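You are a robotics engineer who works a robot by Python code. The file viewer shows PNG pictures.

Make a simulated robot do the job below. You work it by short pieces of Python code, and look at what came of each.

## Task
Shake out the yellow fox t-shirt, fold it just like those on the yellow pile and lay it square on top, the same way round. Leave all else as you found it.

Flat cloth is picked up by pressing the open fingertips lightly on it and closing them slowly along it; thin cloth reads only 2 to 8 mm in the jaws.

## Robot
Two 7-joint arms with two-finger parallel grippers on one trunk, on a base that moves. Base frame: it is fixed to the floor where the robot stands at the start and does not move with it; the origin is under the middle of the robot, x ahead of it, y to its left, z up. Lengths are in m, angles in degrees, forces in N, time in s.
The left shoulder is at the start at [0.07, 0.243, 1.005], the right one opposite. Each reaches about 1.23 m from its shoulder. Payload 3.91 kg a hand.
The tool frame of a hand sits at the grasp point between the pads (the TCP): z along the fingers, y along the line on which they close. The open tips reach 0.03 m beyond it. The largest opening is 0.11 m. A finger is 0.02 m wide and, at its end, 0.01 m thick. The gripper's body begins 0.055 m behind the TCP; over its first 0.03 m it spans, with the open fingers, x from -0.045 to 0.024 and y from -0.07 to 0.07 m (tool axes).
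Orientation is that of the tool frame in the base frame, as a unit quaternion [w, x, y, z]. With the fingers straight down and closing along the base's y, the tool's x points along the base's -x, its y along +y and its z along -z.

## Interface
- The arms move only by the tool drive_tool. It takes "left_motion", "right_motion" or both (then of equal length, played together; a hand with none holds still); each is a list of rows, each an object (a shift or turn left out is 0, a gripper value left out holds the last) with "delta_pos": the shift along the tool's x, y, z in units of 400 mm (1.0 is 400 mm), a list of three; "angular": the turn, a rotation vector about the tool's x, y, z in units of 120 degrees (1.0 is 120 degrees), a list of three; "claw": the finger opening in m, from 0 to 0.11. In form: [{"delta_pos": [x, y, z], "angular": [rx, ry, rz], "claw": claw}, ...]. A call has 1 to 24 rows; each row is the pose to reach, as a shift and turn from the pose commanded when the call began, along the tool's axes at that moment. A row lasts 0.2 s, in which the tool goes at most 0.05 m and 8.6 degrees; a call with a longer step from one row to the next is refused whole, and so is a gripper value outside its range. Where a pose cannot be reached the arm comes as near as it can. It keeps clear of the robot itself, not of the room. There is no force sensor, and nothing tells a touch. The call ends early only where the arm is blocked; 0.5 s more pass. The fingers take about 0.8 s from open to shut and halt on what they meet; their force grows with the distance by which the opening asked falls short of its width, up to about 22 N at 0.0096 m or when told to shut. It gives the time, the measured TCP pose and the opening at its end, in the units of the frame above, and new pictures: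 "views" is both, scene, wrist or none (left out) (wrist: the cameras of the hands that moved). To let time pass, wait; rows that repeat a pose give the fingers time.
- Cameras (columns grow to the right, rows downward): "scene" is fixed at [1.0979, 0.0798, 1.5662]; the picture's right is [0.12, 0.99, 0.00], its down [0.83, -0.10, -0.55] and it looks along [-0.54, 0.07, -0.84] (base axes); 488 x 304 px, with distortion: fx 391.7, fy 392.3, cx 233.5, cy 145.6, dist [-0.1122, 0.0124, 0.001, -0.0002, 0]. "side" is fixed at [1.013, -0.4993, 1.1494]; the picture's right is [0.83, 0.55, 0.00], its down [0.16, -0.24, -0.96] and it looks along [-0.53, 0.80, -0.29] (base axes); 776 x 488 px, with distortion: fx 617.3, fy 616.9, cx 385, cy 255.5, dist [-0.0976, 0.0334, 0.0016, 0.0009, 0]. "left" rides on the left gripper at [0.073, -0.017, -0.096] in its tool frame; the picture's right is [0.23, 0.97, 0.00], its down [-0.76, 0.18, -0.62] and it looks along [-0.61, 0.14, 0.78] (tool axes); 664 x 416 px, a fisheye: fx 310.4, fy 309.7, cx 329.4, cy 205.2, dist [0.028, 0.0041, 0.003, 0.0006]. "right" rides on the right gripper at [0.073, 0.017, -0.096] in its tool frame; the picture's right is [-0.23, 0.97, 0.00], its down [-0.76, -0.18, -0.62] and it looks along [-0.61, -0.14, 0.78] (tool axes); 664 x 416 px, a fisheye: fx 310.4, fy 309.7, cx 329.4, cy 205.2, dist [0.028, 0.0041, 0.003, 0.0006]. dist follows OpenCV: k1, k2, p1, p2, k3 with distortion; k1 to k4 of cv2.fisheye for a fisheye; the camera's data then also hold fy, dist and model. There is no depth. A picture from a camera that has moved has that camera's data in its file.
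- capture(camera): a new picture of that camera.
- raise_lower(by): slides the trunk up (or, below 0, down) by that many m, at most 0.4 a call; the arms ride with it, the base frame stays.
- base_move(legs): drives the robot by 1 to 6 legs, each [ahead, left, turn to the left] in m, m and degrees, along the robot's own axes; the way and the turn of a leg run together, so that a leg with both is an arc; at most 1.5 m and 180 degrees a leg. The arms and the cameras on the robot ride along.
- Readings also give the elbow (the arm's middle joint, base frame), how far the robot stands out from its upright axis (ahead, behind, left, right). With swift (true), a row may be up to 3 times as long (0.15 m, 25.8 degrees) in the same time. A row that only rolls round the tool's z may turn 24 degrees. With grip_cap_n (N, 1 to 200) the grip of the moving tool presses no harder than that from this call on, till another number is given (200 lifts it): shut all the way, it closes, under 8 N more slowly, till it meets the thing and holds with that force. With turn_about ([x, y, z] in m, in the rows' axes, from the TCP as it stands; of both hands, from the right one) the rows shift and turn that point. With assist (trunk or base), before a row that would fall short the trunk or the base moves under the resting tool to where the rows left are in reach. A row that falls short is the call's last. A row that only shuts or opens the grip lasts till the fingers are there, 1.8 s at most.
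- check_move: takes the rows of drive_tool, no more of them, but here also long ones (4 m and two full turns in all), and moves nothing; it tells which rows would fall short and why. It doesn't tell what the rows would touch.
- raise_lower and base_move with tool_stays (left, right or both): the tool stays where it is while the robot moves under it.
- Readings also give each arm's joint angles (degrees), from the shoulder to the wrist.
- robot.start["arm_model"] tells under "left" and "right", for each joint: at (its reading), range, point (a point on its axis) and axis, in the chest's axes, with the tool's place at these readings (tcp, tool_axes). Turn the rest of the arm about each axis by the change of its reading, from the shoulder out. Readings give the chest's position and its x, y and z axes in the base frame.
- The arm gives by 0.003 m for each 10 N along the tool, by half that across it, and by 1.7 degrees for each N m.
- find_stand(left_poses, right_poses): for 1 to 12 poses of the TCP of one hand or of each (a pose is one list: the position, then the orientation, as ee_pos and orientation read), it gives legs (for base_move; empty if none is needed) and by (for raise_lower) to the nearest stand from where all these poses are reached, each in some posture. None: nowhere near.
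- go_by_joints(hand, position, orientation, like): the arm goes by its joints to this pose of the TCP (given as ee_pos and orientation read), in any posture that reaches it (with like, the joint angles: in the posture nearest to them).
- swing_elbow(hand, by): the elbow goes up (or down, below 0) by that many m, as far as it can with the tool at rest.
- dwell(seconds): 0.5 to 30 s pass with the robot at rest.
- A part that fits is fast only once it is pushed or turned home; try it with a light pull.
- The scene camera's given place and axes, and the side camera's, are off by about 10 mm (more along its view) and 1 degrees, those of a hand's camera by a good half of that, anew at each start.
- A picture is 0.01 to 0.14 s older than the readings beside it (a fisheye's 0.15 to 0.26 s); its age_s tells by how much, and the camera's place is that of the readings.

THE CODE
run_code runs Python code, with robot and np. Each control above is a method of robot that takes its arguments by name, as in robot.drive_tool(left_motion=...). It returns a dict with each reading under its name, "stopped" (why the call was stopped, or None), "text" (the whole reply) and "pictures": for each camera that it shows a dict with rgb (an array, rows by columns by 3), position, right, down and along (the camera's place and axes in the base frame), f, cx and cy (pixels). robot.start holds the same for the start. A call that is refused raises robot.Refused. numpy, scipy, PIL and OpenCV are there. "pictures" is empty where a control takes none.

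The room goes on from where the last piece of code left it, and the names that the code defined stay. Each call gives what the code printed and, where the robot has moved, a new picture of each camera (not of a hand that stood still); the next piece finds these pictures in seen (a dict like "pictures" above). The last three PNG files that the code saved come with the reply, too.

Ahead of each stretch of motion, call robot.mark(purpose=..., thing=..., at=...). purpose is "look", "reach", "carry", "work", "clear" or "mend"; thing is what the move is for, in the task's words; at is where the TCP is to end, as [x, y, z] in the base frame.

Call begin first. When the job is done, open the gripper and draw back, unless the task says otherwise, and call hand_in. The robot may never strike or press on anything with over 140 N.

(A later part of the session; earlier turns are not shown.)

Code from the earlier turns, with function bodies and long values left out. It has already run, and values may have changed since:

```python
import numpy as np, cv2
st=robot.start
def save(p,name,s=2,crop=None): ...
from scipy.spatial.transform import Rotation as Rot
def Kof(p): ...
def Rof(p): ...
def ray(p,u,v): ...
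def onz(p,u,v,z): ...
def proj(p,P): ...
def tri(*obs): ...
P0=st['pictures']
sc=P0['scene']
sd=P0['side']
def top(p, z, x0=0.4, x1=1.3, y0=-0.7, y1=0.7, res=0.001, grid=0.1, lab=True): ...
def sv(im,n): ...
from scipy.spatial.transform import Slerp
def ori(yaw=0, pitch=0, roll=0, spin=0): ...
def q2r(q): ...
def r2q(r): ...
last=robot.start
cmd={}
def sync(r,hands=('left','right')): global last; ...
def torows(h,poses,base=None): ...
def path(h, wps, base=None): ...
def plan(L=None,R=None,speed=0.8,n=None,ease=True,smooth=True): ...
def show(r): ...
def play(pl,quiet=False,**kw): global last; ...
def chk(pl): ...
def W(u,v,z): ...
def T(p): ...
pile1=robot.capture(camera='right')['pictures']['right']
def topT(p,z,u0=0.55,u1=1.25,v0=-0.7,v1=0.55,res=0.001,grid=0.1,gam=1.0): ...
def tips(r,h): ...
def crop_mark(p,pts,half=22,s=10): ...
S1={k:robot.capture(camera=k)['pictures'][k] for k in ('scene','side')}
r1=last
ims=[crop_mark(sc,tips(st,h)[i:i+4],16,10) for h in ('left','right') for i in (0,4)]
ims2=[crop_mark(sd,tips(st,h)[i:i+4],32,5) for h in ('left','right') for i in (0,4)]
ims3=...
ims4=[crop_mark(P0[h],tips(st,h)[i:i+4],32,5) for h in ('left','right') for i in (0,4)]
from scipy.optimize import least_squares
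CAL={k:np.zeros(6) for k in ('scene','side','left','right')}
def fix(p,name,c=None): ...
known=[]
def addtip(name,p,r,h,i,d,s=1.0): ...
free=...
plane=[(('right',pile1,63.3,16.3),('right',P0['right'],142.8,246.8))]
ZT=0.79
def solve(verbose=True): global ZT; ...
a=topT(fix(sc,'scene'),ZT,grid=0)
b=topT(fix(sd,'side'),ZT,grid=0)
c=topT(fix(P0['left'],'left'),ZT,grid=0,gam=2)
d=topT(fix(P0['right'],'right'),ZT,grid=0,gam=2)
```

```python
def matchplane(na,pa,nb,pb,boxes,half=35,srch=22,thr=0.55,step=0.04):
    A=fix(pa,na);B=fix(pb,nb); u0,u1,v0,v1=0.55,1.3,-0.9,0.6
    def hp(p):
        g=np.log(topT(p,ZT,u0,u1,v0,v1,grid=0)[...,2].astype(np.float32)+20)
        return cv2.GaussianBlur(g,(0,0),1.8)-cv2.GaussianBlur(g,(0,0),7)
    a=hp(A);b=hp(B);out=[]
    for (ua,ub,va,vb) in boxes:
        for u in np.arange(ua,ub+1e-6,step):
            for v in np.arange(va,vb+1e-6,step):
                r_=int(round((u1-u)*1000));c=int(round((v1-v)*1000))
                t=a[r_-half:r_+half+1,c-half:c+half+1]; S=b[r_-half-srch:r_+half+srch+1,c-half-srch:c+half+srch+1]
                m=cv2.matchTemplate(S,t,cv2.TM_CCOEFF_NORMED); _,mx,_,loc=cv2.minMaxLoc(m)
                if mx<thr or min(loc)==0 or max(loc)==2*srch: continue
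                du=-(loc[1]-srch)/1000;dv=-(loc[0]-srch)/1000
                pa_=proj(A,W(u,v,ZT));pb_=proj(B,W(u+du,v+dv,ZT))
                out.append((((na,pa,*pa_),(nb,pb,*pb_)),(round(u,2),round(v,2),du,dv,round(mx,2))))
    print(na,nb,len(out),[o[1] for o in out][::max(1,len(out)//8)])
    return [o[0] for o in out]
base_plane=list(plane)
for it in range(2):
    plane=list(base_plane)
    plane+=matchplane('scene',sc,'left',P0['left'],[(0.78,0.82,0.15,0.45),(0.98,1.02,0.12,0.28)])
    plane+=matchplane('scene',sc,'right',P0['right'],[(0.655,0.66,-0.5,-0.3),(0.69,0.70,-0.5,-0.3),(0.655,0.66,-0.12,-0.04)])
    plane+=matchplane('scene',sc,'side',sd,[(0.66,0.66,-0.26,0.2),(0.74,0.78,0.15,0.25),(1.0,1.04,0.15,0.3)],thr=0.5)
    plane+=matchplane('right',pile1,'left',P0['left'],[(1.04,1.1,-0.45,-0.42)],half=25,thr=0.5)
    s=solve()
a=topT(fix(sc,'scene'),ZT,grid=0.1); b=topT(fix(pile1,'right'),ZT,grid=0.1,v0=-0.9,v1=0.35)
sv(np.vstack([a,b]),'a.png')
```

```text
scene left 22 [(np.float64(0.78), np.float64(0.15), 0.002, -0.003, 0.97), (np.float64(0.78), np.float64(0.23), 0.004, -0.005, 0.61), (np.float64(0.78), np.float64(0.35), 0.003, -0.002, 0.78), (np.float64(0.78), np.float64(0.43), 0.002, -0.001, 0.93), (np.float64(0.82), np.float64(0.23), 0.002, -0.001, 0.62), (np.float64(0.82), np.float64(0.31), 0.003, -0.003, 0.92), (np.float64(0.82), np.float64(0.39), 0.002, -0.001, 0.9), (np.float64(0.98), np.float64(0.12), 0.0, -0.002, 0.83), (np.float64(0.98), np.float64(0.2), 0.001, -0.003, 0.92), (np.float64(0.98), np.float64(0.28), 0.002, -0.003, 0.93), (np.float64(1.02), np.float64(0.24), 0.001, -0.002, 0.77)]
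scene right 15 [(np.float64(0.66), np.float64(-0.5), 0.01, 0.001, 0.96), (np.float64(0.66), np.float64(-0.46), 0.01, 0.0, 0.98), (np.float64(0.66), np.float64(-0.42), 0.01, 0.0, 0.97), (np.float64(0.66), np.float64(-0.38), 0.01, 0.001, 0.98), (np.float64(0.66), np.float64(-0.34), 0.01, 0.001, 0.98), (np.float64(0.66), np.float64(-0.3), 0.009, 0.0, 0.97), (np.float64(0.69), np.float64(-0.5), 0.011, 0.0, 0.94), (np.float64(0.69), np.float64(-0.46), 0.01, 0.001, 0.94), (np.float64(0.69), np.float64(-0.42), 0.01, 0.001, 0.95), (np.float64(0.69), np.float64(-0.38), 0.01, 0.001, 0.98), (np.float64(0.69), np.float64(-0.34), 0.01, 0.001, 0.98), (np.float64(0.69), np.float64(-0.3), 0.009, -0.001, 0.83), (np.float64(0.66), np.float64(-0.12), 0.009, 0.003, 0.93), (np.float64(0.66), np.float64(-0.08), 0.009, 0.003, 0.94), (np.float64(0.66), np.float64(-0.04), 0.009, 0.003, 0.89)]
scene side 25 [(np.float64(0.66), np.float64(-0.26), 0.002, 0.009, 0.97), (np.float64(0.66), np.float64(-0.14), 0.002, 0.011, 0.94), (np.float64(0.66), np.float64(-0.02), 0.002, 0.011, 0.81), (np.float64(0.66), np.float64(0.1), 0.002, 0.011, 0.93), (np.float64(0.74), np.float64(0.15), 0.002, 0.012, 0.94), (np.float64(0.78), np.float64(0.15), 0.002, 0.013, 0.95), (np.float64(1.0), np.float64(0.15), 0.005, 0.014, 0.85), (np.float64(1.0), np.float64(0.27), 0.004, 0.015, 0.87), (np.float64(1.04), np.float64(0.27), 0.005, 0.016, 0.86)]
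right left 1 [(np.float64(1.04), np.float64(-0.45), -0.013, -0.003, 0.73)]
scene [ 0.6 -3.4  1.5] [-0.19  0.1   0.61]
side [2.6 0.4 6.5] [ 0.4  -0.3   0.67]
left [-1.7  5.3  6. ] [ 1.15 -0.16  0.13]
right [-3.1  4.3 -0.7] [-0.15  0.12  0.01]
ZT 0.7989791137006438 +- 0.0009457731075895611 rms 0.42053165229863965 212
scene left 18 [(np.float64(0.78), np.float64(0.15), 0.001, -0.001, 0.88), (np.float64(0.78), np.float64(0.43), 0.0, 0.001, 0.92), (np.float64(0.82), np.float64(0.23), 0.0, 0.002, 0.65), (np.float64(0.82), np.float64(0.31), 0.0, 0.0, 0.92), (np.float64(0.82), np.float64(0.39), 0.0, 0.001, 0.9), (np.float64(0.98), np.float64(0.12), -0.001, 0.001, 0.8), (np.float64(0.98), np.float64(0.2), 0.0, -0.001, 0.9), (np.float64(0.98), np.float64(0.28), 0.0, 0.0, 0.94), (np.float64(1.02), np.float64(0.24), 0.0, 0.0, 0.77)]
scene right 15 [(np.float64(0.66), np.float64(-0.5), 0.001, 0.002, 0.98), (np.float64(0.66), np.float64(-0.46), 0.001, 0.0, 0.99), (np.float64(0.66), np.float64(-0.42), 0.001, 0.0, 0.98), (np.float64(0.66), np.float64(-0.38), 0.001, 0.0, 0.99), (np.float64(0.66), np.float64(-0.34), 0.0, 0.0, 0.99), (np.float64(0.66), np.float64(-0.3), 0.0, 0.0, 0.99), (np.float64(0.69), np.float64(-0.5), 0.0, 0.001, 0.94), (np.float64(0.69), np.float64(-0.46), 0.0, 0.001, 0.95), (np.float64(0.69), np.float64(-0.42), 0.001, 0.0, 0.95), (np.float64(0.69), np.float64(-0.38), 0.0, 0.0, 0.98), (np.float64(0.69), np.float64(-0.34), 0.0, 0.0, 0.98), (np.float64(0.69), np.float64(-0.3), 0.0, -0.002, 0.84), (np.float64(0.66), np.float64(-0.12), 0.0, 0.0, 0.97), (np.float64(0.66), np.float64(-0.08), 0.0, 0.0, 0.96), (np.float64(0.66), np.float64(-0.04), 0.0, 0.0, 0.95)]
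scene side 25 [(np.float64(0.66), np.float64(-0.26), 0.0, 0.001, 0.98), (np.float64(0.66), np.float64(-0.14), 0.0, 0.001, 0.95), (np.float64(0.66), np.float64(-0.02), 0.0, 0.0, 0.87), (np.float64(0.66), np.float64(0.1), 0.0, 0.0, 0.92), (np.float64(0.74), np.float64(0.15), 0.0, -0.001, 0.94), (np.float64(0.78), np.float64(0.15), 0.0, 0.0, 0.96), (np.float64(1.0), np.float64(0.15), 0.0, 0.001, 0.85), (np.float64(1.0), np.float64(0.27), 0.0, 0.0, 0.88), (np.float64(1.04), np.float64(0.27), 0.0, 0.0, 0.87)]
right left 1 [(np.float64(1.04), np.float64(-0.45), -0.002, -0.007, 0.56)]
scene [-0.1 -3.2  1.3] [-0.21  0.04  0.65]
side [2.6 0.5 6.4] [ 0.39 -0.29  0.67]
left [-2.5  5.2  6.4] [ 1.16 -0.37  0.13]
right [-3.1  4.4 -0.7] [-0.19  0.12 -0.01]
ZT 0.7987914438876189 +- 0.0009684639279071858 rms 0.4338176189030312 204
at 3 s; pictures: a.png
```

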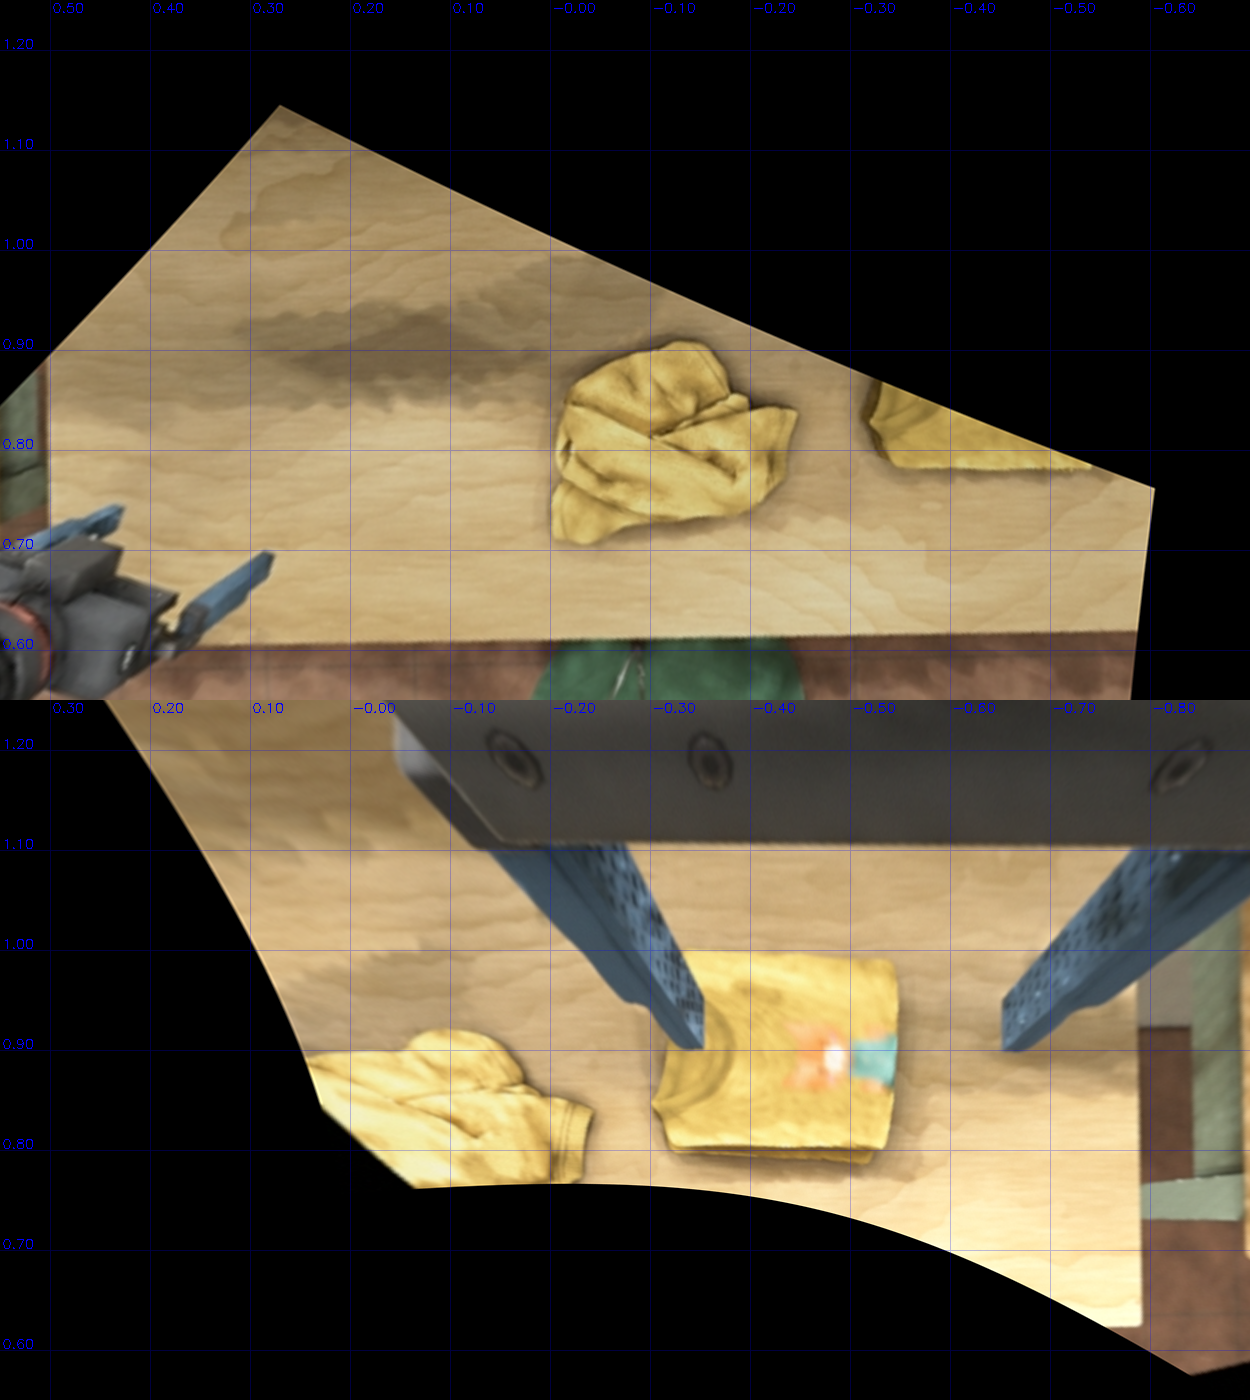

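```python
TA=18.2; ZT=0.799
SC=fix(sc,'scene');SD=fix(sd,'side');L0=fix(P0['left'],'left');Rr0=fix(P0['right'],'right');PL=fix(pile1,'right')
def tt(*o):
    X,e=tri(*o); return T(X).round(3),e
print('seam low',tt((L0,37.5,76.2),(Rr0,560.9,129.5)))
print('seam up',tt((L0,47,90.3),(Rr0,579.5,138.8)))
for f in free: print(tt(*[(fix(p,n),u,v) for n,p,u,v in f]))
print('pile neck point',tt((PL,270+1305/6-.5,10+352/6-.5),(SC,443/3-.5,843/3-.5)))
print('pile near-left corner',tt((PL,270+1195/6-.5,10+165/6-.5),(SC,388/3-.5,801/3-.5)))
print('pile far neck point',T(onz(L0,140/6,10+1220/6,0.84)))
AM=robot.start['arm_model']
def fk(h,q):
    m=AM[h]; Rm=np.eye(3); t=np.zeros(3); pts=[];ax=[]
    for i in range(7):
        a=np.array(m['axis'][i]);a=a/np.linalg.norm(a);p=np.array(m['point'][i])
        pts.append(Rm@p+t);ax.append(Rm@a)
        Ri=Rot.from_rotvec(a*np.radians(q[i]-m['at'][i])).as_matrix()
        t=Rm@(p-Ri@p)+t; Rm=Rm@Ri
    return Rm@np.array(m['tcp'])+t, Rm@np.array(m['tool_axes']).T, np.array(pts),np.array(ax)
def ik(h,p,r,chest,head,q0,w=0.002):
    Rc=Rot.from_euler('z',head,degrees=True); pl_=Rc.inv().apply(np.array(p)-chest); rl=(Rc.inv()*r).as_matrix()
    rg=np.array(AM[h]['range']); q0=np.clip(q0,rg[:,0]+3.1,rg[:,1]-3.1)
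    def res(q):
        a,b,_,_=fk(h,q); return np.r_[(a-pl_)*100,Rot.from_matrix(b@rl.T).as_rotvec()*30,(q-q0)*w]
    s=least_squares(res,q0,bounds=(rg[:,0]+3,rg[:,1]-3))
    return s.x.round(0),round(np.linalg.norm(s.fun[:3])/100,3),round(np.degrees(np.linalg.norm(s.fun[3:6])/30),1),(Rc.apply(fk(h,s.x)[2][3])+chest)
for dz in (0,0.2):
    ch=W(0.11,-0.05,1.003+dz); print('dz',dz)
    for h,u,v,z,yw in (('left',0.65,0.1,0.83,-90),('left',1.05,0.25,0.83,-90),('left',0.95,-0.33,0.87,-90),('left',0.8,0.1,1.3,-90),('right',0.65,-0.15,0.83,-90),('right',1.05,0.0,0.83,-90),('right',0.8,-0.15,1.3,-90)):
        q,e,ea,el=ik(h,W(u,v,z),ori(TA+yw),ch,TA,np.array(st[h+'_joint angles'])); print(h,u,v,z,q,e,ea,T(el).round(2))
```

```text
seam low (array([ 0.739, -0.126,  0.824]), [0.0017, 0.0017])
seam up (array([ 0.758, -0.105,  0.836]), [0.002, 0.002])
(array([ 0.834, -0.261,  0.802]), [0.0015, 0.0005, 0.001])
(array([ 0.795, -0.204,  0.867]), [0.0007, 0.0022, 0.0019])
(array([ 0.827, -0.125,  0.854]), [0.0017, 0.0029, 0.0014])
(array([ 0.769, -0.247,  0.801]), [0.0003, 0.0003])
(array([ 0.718, -0.02 ,  0.811]), [0.0, 0.0])
pile neck point (array([ 0.831, -0.331,  0.831]), [0.0003, 0.0003])
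pile near-left corner (array([ 0.794, -0.353,  0.837]), [0.0013, 0.0013])
pile far neck point [ 0.92200302 -0.30432414  0.84      ]
dz 0
left 0.65 0.1 0.83 [  72.   49.  -68.  133.   87. -104.   -9.] 0.0 0.0 [0.54 0.57 0.9 ]
left 1.05 0.25 0.83 [ 81.  38. -73.  73.  80. -99. -56.] 0.0 0.0 [0.62 0.49 0.95]
left 0.95 -0.33 0.87 [  86.   -6.  -77.   60.   81. -100.  -25.] 0.0 0.0 [0.71 0.1  0.98]
left 0.8 0.1 1.3 [ 127.   35.  -89.   88.  121. -112.  -31.] 0.0 0.0 [0.54 0.47 1.29]
right 0.65 -0.15 0.83 [ 73.  42. -70. 131. -93. 105.  -4.] 0.0 0.0 [ 0.58 -0.63  0.9 ]
right 1.05 0.0 0.83 [  83.   11.  -76.   63. -102.   99.  -40.] 0.0 0.0 [ 0.71 -0.36  0.95]
right 0.8 -0.15 1.3 [125.  31. -87.  87. -59. 112. -27.] 0.0 0.0 [ 0.56 -0.54  1.29]
dz 0.2
left 0.65 0.1 0.83 [ 62.  50. -83. 128.  68. -90. -13.] 0.0 0.0 [0.51 0.58 1.03]
left 1.05 0.25 0.83 [ 71.  36. -78.  69.  76. -86. -58.] 0.0 0.0 [0.61 0.48 1.07]
left 0.95 -0.33 0.87 [ 76.  -6. -84.  57.  74. -89. -27.] 0.0 0.0 [0.69 0.1  1.08]
left 0.8 0.1 1.3 [ 100.   40.  -71.  104.  105. -112.  -22.] 0.0 0.0 [0.6  0.51 1.29]
right 0.65 -0.15 0.83 [  51.   42.  -71.  127. -117.  100.  -12.] 0.0 0.0 [ 0.51 -0.63  0.95]
right 1.05 0.0 0.83 [  72.    9.  -79.   58. -109.   88.  -42.] 0.0 0.0 [ 0.69 -0.34  1.05]
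right 0.8 -0.15 1.3 [ 99.  35. -71. 103. -76. 112. -18.] 0.0 0.0 [ 0.63 -0.58  1.29]
at 3 s; pictures: none, as the robot has not moved
```

```python
sh=W(0.745,-0.118,0.83)
robot.mark(purpose='reach',thing='yellow fox t-shirt',at=sh.tolist())
d=W(0.11,-0.05,0)[:2]-np.array(last['robot x, y, heading'][:2])
leg=Rot.from_euler('z',-TA/2,degrees=True).apply([d[0],d[1],0])
r=robot.base_move(legs=[[float(leg[0]),float(leg[1]),TA]]); show(r); print(r['robot x, y, heading'])
r=robot.raise_lower(by=0.18,tool_stays='both'); show(r); sync(r); print(r['chest position'])
print(T(cmd['left']['p']),T(cmd['right']['p']))
```

```text
t 5.0 stopped None
  left [0.6436, 0.6229, 1.0099] [0.0, -0.156, 0.988, 0.0] open 0.1102 q [82.1, 64.9, -56.9, 107.5, 94.4, -115.4, 42.6] elbow [0.211, 0.7714, 0.9901]
  right [1.0584, 0.0575, 1.0537] [0.002, -0.3, 0.954, -0.001] open 0.11 q [104.7, 35.0, -86.8, 75.9, -81.4, 103.6, -154.8] elbow [0.7789, -0.3496, 1.1241]
[0.1231, -0.0154, 17.9]
t 8.1 stopped None
  left [0.6452, 0.6215, 1.0089] [-0.001, -0.156, 0.988, 0.0] open 0.1102 q [69.6, 69.0, -62.7, 111.9, 86.0, -99.9, 40.8] elbow [0.1662, 0.7732, 1.121]
  right [1.0598, 0.0565, 1.052] [0.0, -0.3, 0.954, -0.001] open 0.11 q [95.2, 37.9, -90.8, 82.1, -86.7, 92.5, -152.7] elbow [0.7815, -0.374, 1.2236]
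[0.1323, -0.0083, 1.1821]
[0.80703812 0.38888914 1.0089    ] [ 1.0244273  -0.27733913  1.052     ]
at 8 s; pictures: scene, right, left, side
```

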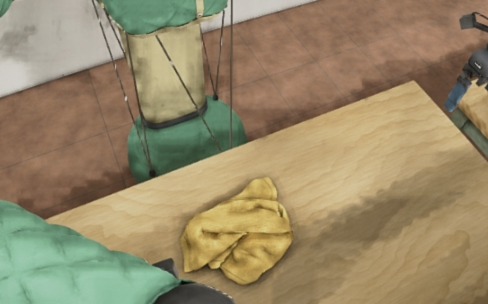

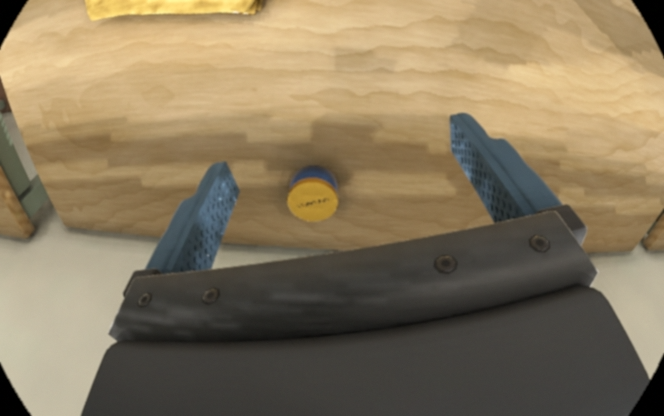

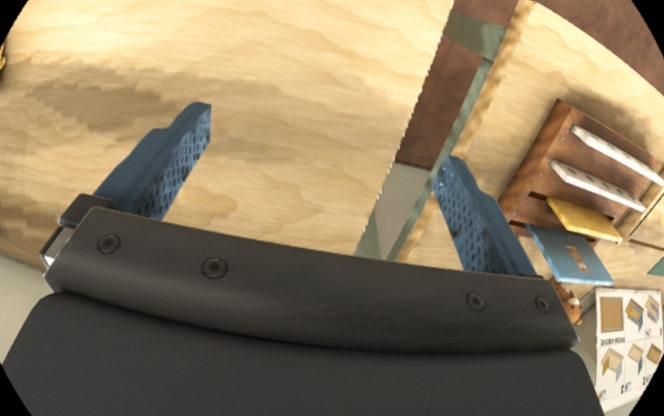

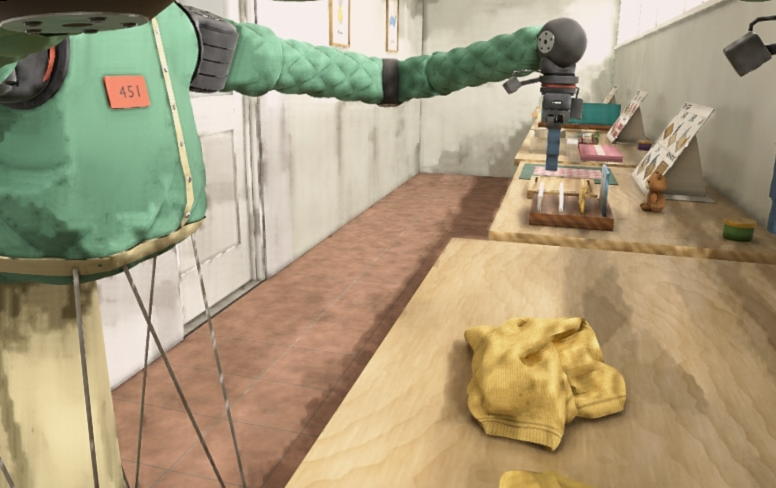

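```python
def cap(n): return fix(robot.capture(camera=n)['pictures'][n],n)
Rt=cap('right'); print('tin top',T(onz(Rt,313,200,0.84)),'base',T(onz(Rt,316,167,ZT)),'far edge',T(onz(Rt,300,250,ZT)))
pile2=Rt
robot.mark(purpose='reach',thing='yellow fox t-shirt',at=sh.tolist())
pl=plan(L=[(W(0.735,-0.09,0.97),ori(TA-90),0.07)])
r=play(pl)
Lc=cap('left'); save(Lc,'a.png',2)
sv(topT(Lc,0.83,0.6,1.0,-0.4,0.1,0.0005,0.05,gam=1.5),'b.png')
```

```text
tin top [ 1.1907072 -0.2910201  0.84     ] base [ 1.16689143 -0.28969042  0.799     ] far edge [ 1.32775349 -0.31047106  0.799     ]
t 12.7 stopped None
  left [0.7259, 0.1441, 0.9716] [-0.002, 0.586, 0.811, 0.002] open 0.0702 q [76.5, 26.8, -77.1, 117.1, 81.5, -101.5, -1.7] elbow [0.5123, 0.5892, 1.0773]
  right [1.0599, 0.0558, 1.0522] [0.001, -0.3, 0.954, 0.0] open 0.11 q [95.2, 38.0, -90.8, 82.5, -86.8, 92.4, -152.5] elbow [0.7844, -0.3736, 1.2243]
at 13 s; pictures: scene, left, side, a.png, b.png
```

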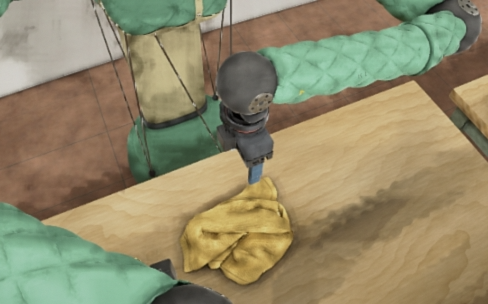

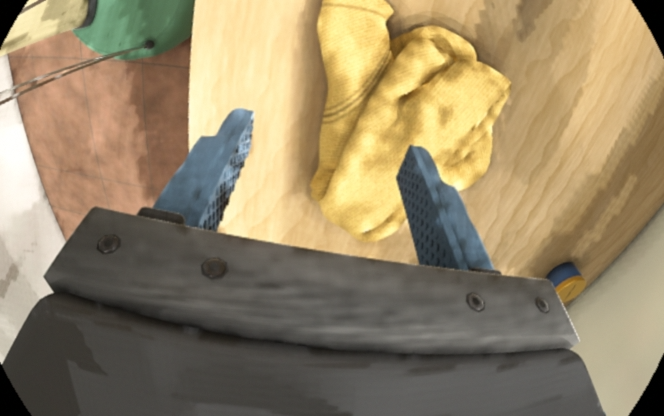

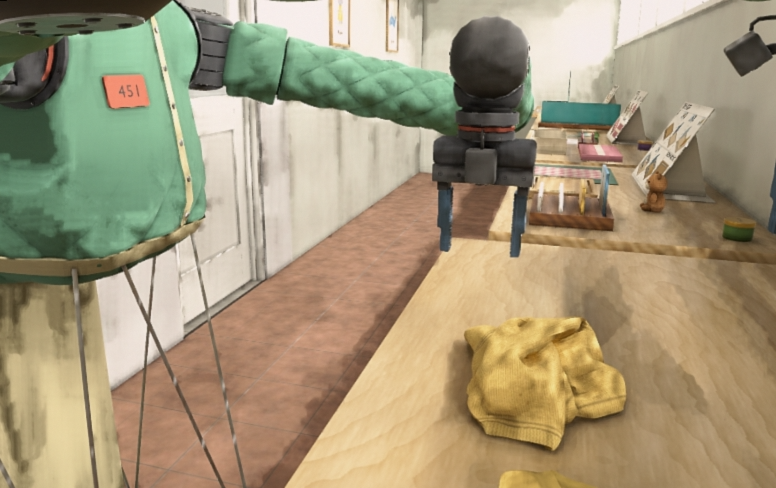

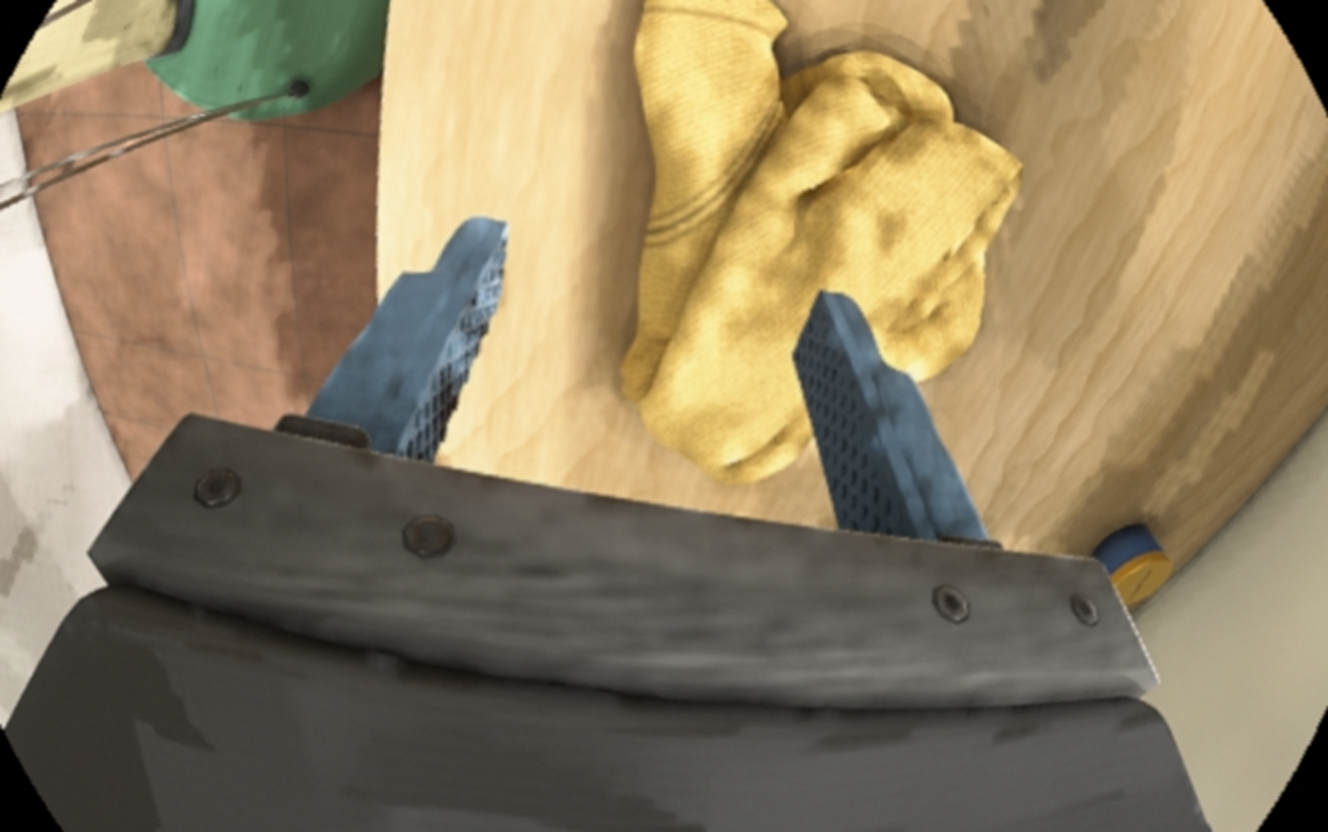

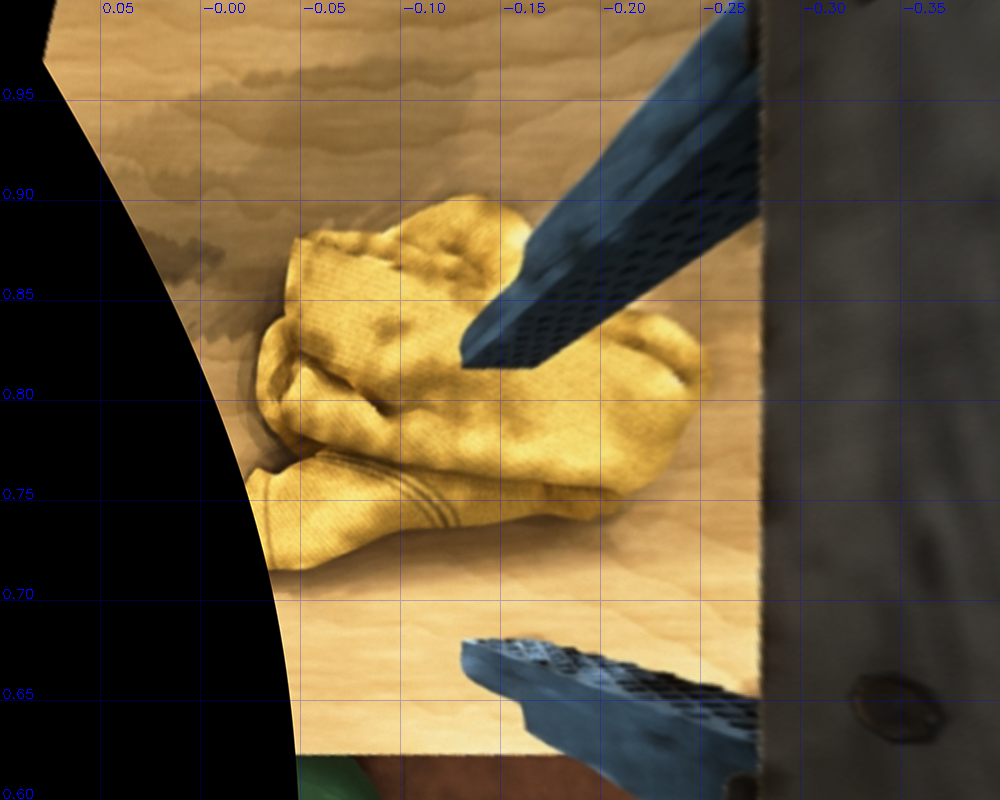

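```python
Lraw=robot.capture(camera='left')['pictures']['left']; sc2=robot.capture(camera='scene')['pictures']['scene']; sd2=robot.capture(camera='side')['pictures']['side']; r2=last
m=matchplane('scene',sc,'left',Lraw,[(0.66,0.68,-0.09,-0.05),(0.95,0.99,-0.06,0.02)],half=30,thr=0.4,step=0.02)
S2=fix(sc2,'scene');D2=fix(sd2,'side')
ims=[crop_mark(S2,tips(r2,'left')[4:8],16,10),crop_mark(D2,tips(r2,'left')[0:4],16,10),crop_mark(D2,tips(r2,'left')[4:8],16,10),crop_mark(Lc,tips(r2,'left')[0:4],32,5),crop_mark(Lc,tips(r2,'left')[4:8],32,5)]
sv(np.hstack(ims),'a.png')
save(Lc,'b.png',6,(290,0,450,220))
print(tt((Lc,323,119),(Rr0,560.9,129.5)),tt((Lc,323,119),(L0,37.5,76.2)))
print(tt((Lc,357,99),(Rr0,579.5,138.8)),tt((Lc,357,99),(L0,47,90.3)))
```

```text
scene left 8 [(np.float64(0.66), np.float64(-0.09), 0.0, -0.002, 0.91), (np.float64(0.66), np.float64(-0.07), -0.001, -0.021, 0.41), (np.float64(0.68), np.float64(-0.09), -0.001, 0.0, 0.8), (np.float64(0.95), np.float64(-0.04), 0.001, 0.001, 0.84), (np.float64(0.95), np.float64(-0.02), 0.001, 0.0, 0.85), (np.float64(0.95), np.float64(0.0), 0.001, 0.001, 0.79), (np.float64(0.97), np.float64(0.0), 0.001, -0.002, 0.7), (np.float64(0.97), np.float64(0.02), 0.001, -0.002, 0.71)]
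(array([ 0.737, -0.127,  0.825]), [0.0012, 0.0012]) (array([ 0.739, -0.13 ,  0.821]), [0.0013, 0.0013])
(array([ 0.759, -0.102,  0.832]), [0.0001, 0.0001]) (array([ 0.758, -0.098,  0.843]), [0.0007, 0.0007])
at 13 s; pictures: a.png, b.png
```

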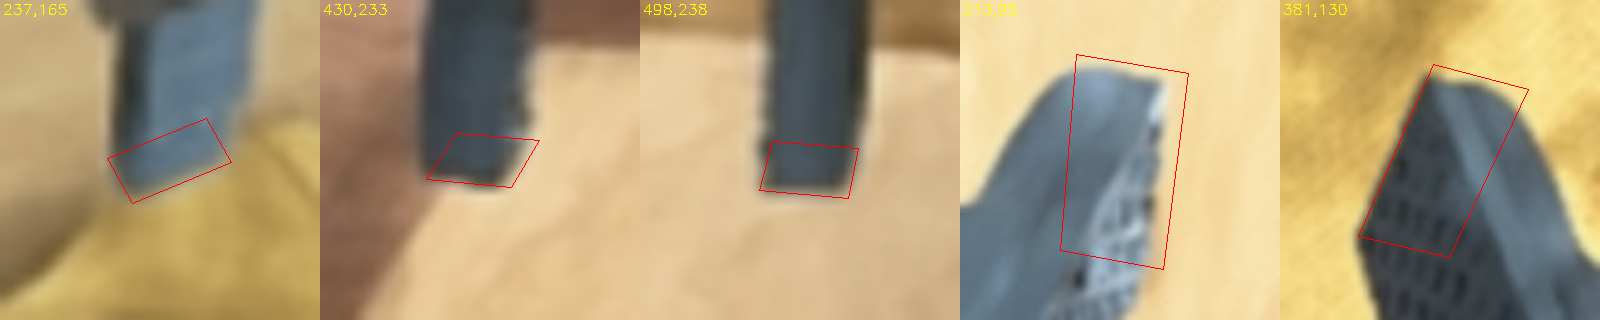

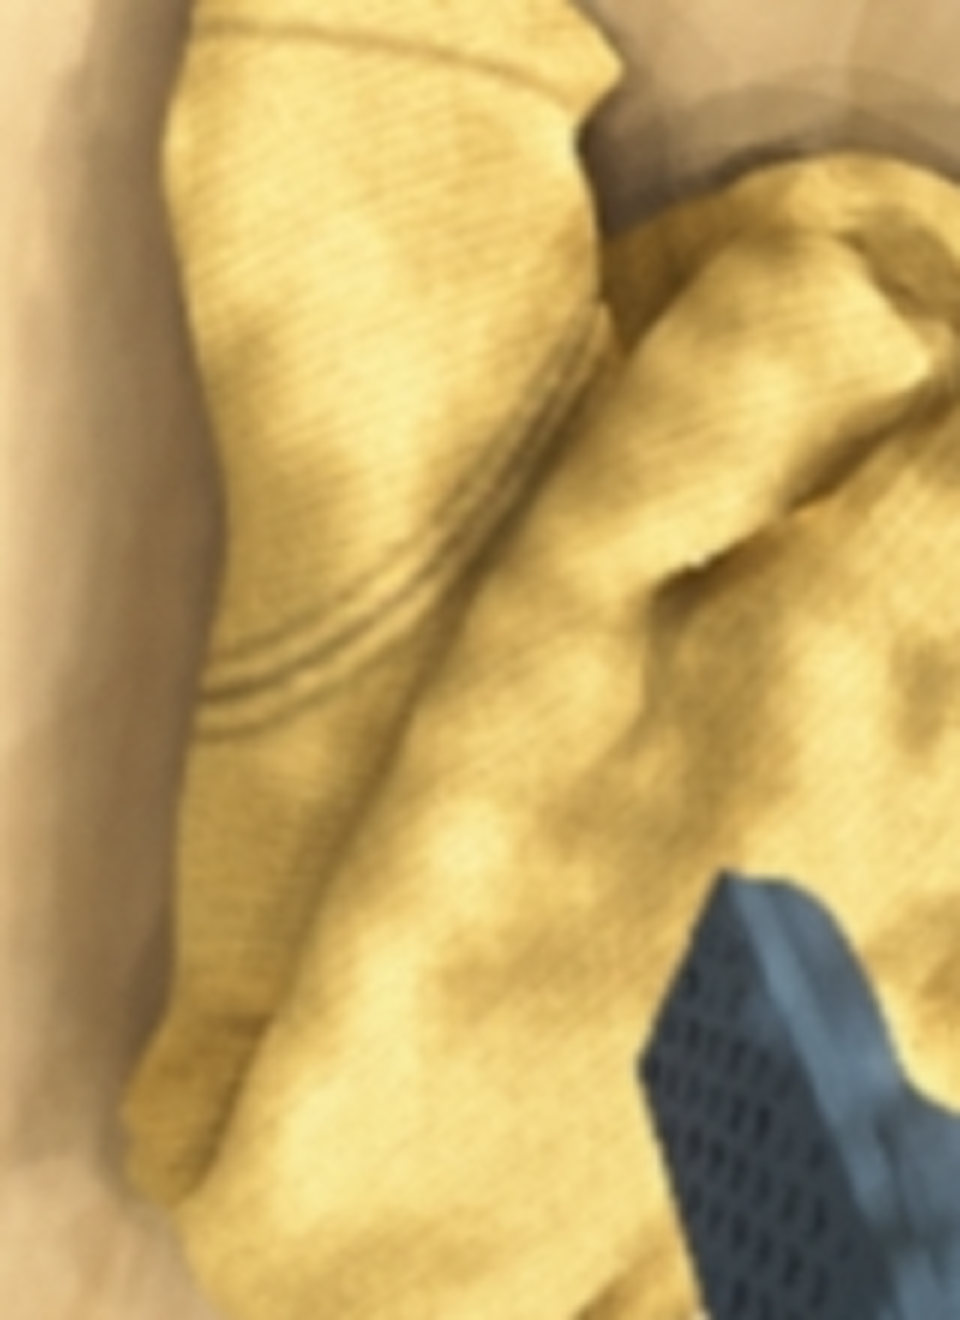

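```python
def qclaw(h,seq):
    out=[];cur=cmd[h]['c'];cs=[s[2] for s in seq]
    for i,(p,r_,c) in enumerate(seq):
        j=i
        while j+1<len(cs) and abs(cs[j+1]-cs[j])>1e-6 and (cs[j+1]-cs[j])*(c-cur)>0: j+=1
        end=cs[j]
        if abs(c-cur)>=0.004:
            cur=end if abs(end-c)<0.004 else c
        out.append((p,r_,cur))
    return out
_play=play
def play(pl,**kw): return _play({h:qclaw(h,v) for h,v in pl.items()},**kw)
def tcp(tip,r_): return np.array(tip)-r_.apply([0,0,0.03])
def cat(*pls):
    return {h:sum([p[h] for p in pls],[]) for h in pls[0]}
def tipnow(h,r=None):
    r=r or last; return T(np.array(r[h+'_ee_pos'])+q2r(r[h+'_orientation']).apply([0,0,0.03])).round(4)
g=ori(TA,25,spin=-90)
tp=W(0.739,-0.115,0.816); dirv=g.apply([0,0,1])
robot.mark(purpose='reach',thing='shoulder of the yellow fox t-shirt',at=tcp(tp,g).tolist())
r=play(plan(L=[(tcp(tp-0.05*dirv,g),g,0.044),(tcp(tp,g),g,0.044)],speed=0.55))
print(tipnow('left'))
Lc=cap('left'); save(Lc,'a.png',2)
```

```text
t 15.0 stopped None
  left [0.7265, 0.1189, 0.8471] [0.125, 0.572, 0.791, 0.176] open 0.0441 q [72.1, 25.3, -91.4, 122.3, 46.0, -94.2, 6.3] elbow [0.5105, 0.5748, 1.0304]
  right [1.0604, 0.056, 1.0526] [0.002, -0.3, 0.954, 0.0] open 0.11 q [95.3, 37.9, -90.8, 82.3, -86.8, 92.4, -152.6] elbow [0.7844, -0.3736, 1.2243]
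  off left [0.0006 0.0013 0.0039] 0.2
[ 0.7399 -0.1138  0.8199]
at 15 s; pictures: scene, left, side, a.png
```

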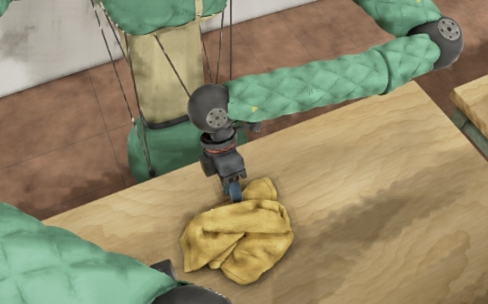

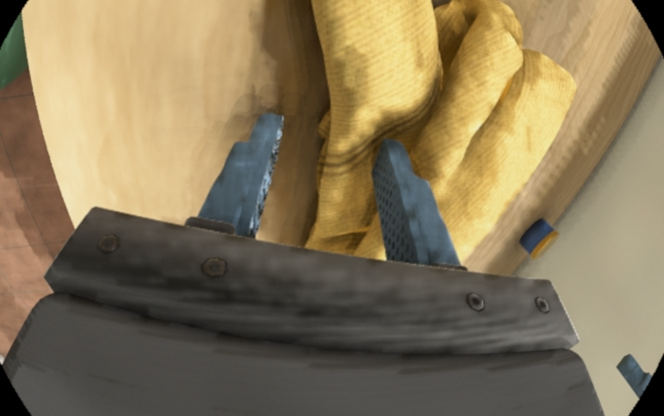

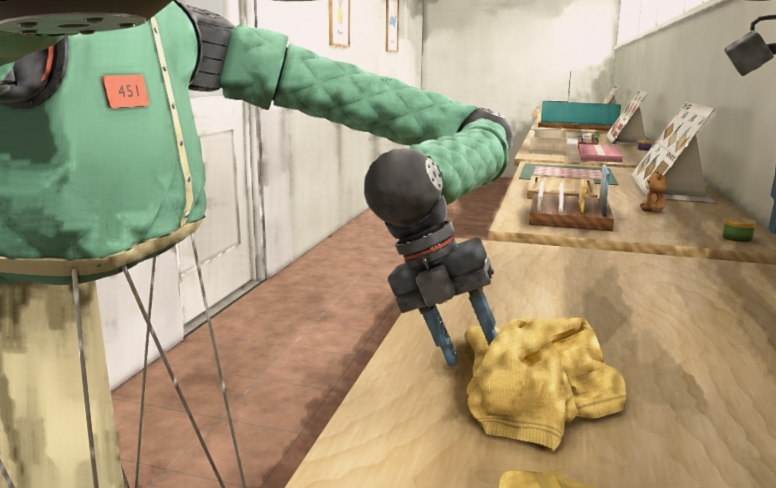

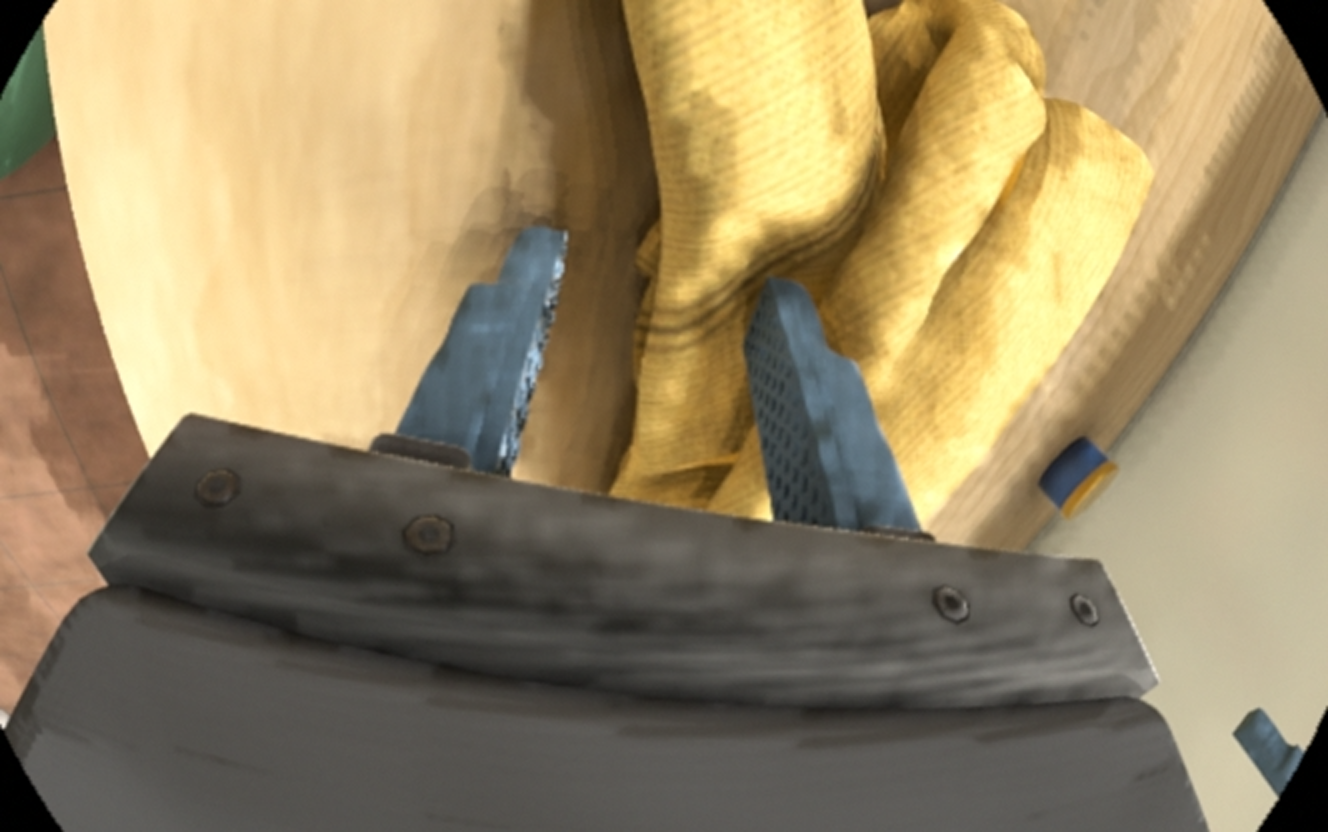

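```python
def closeseq(h,p1,n=5,c1=0.0,hold=2,r1=None):
    p0=cmd[h]['p'];c0=cmd[h]['c'];r0=cmd[h]['r']; sl=Slerp([0,1],Rot.concatenate([r0,r0 if r1 is None else r1]))
    s=[(p0+(np.array(p1)-p0)*(i+1)/n,sl((i+1)/n),c0+(c1-c0)*(i+1)/n) for i in range(n)]
    s[-1]=(s[-1][0],s[-1][1],c1)
    return s+[s[-1]]*hold
r=play({'left':closeseq('left',tcp(W(0.740,-0.115,0.808),g),5,hold=1)})
print(tipnow('left'))
Lc=cap('left'); save(Lc,'a.png',4,(180,30,500,300))
```

```text
t 16.3 stopped None
  left [0.7277, 0.119, 0.8378] [0.124, 0.571, 0.792, 0.177] open 0.0025 q [71.6, 25.2, -91.8, 121.7, 45.4, -93.8, 6.1] elbow [0.5088, 0.5725, 1.0237]
  right [1.0599, 0.0541, 1.0527] [0.002, -0.3, 0.954, 0.0] open 0.11 q [95.2, 37.9, -90.8, 82.3, -86.8, 92.4, -152.6] elbow [0.7822, -0.371, 1.2218]
[ 0.7411 -0.114   0.8106]
at 16 s; pictures: scene, left, side, a.png
```

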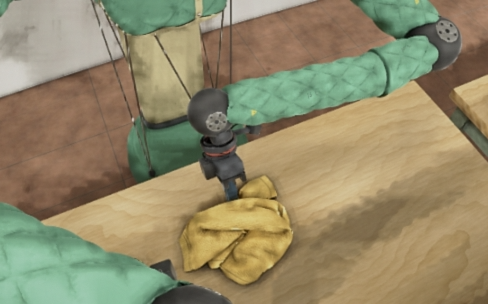

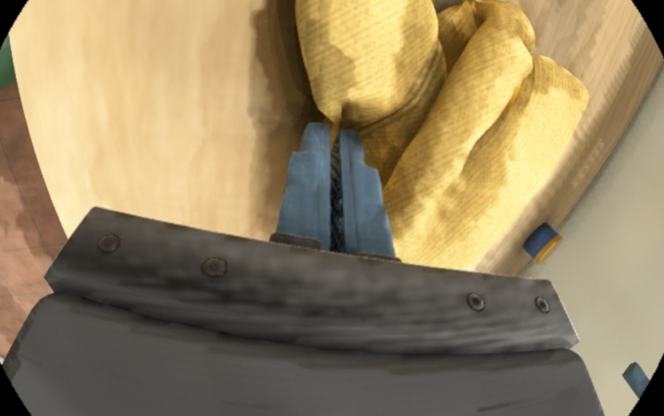

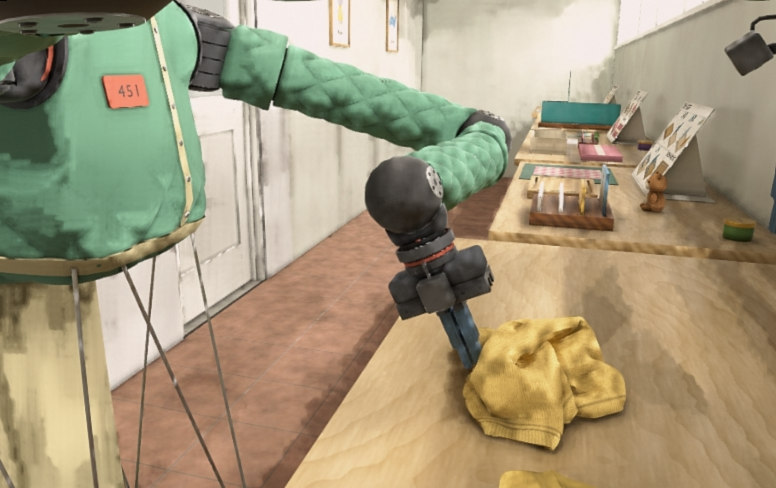

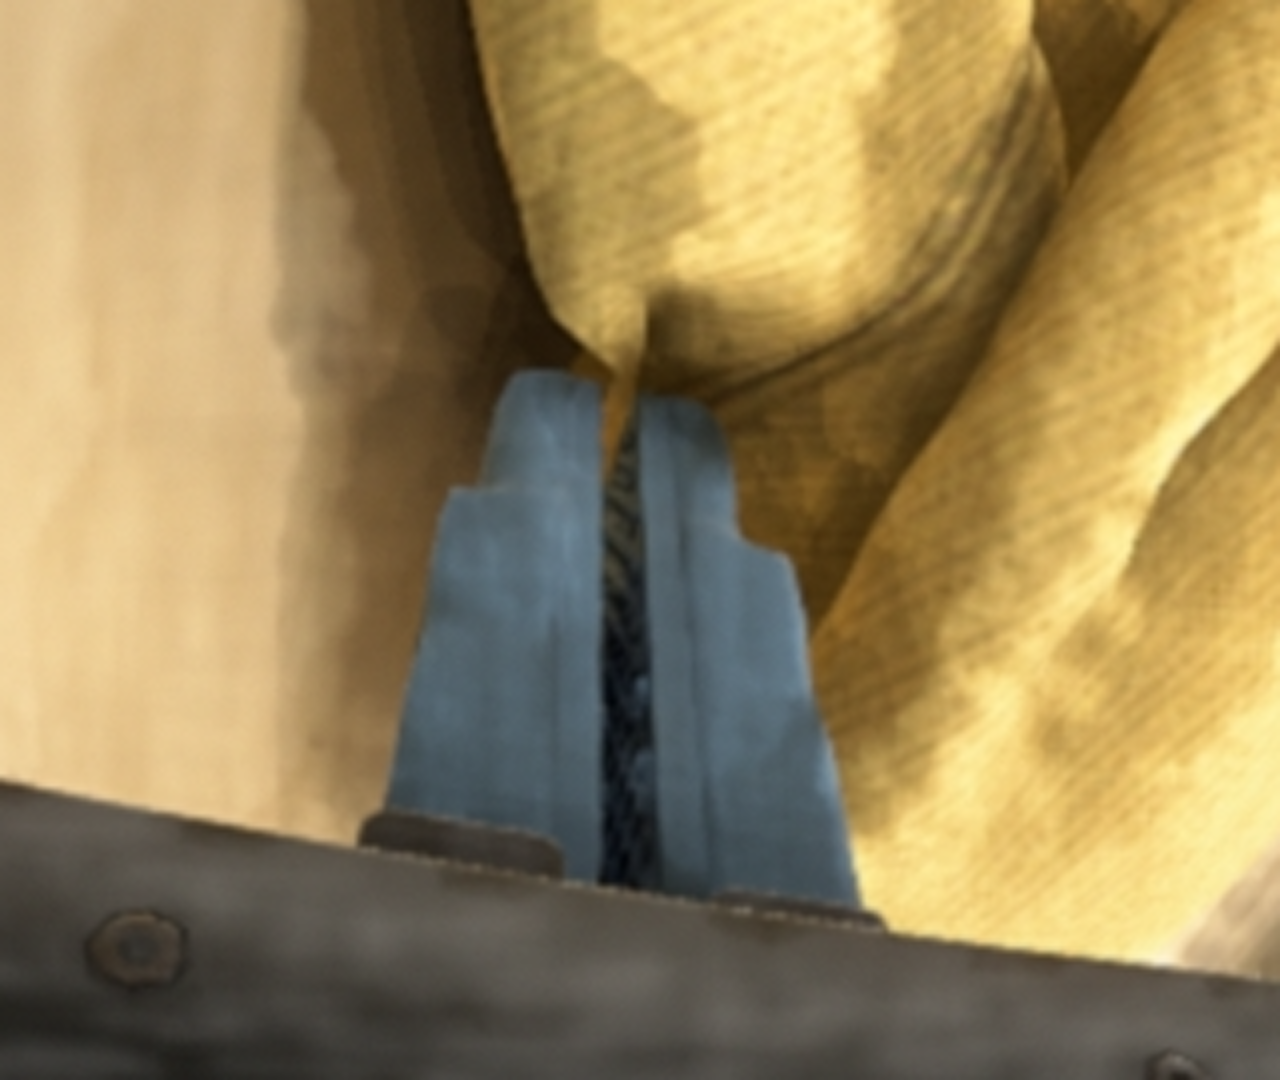

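```python
e=tcp(W(0.76,0.08,1.26),g)
robot.mark(purpose='work',thing='yellow fox t-shirt',at=e.tolist())
r=play(plan(L=[(tcp(W(0.735,-0.08,0.93),g),g),(e,g)],speed=0.65))
print(tipnow('left'))
S=cap('scene');D=cap('side');Lc=cap('left')
save(S,'a.png',3);save(D,'b.png',2)
```

```text
t 20.9 stopped None
  left [0.6828, 0.3096, 1.2887] [0.125, 0.572, 0.791, 0.177] open 0.0025 q [106.8, 45.3, -73.4, 123.5, 90.6, -102.3, -12.4] elbow [0.3692, 0.7014, 1.3148]
  right [1.0596, 0.0555, 1.053] [0.002, -0.3, 0.954, 0.0] open 0.11 q [95.4, 37.9, -91.1, 82.2, -86.6, 92.3, -152.7] elbow [0.7828, -0.3731, 1.2252]
[0.758  0.081  1.2615]
at 21 s; pictures: scene, left, side, a.png, b.png
```

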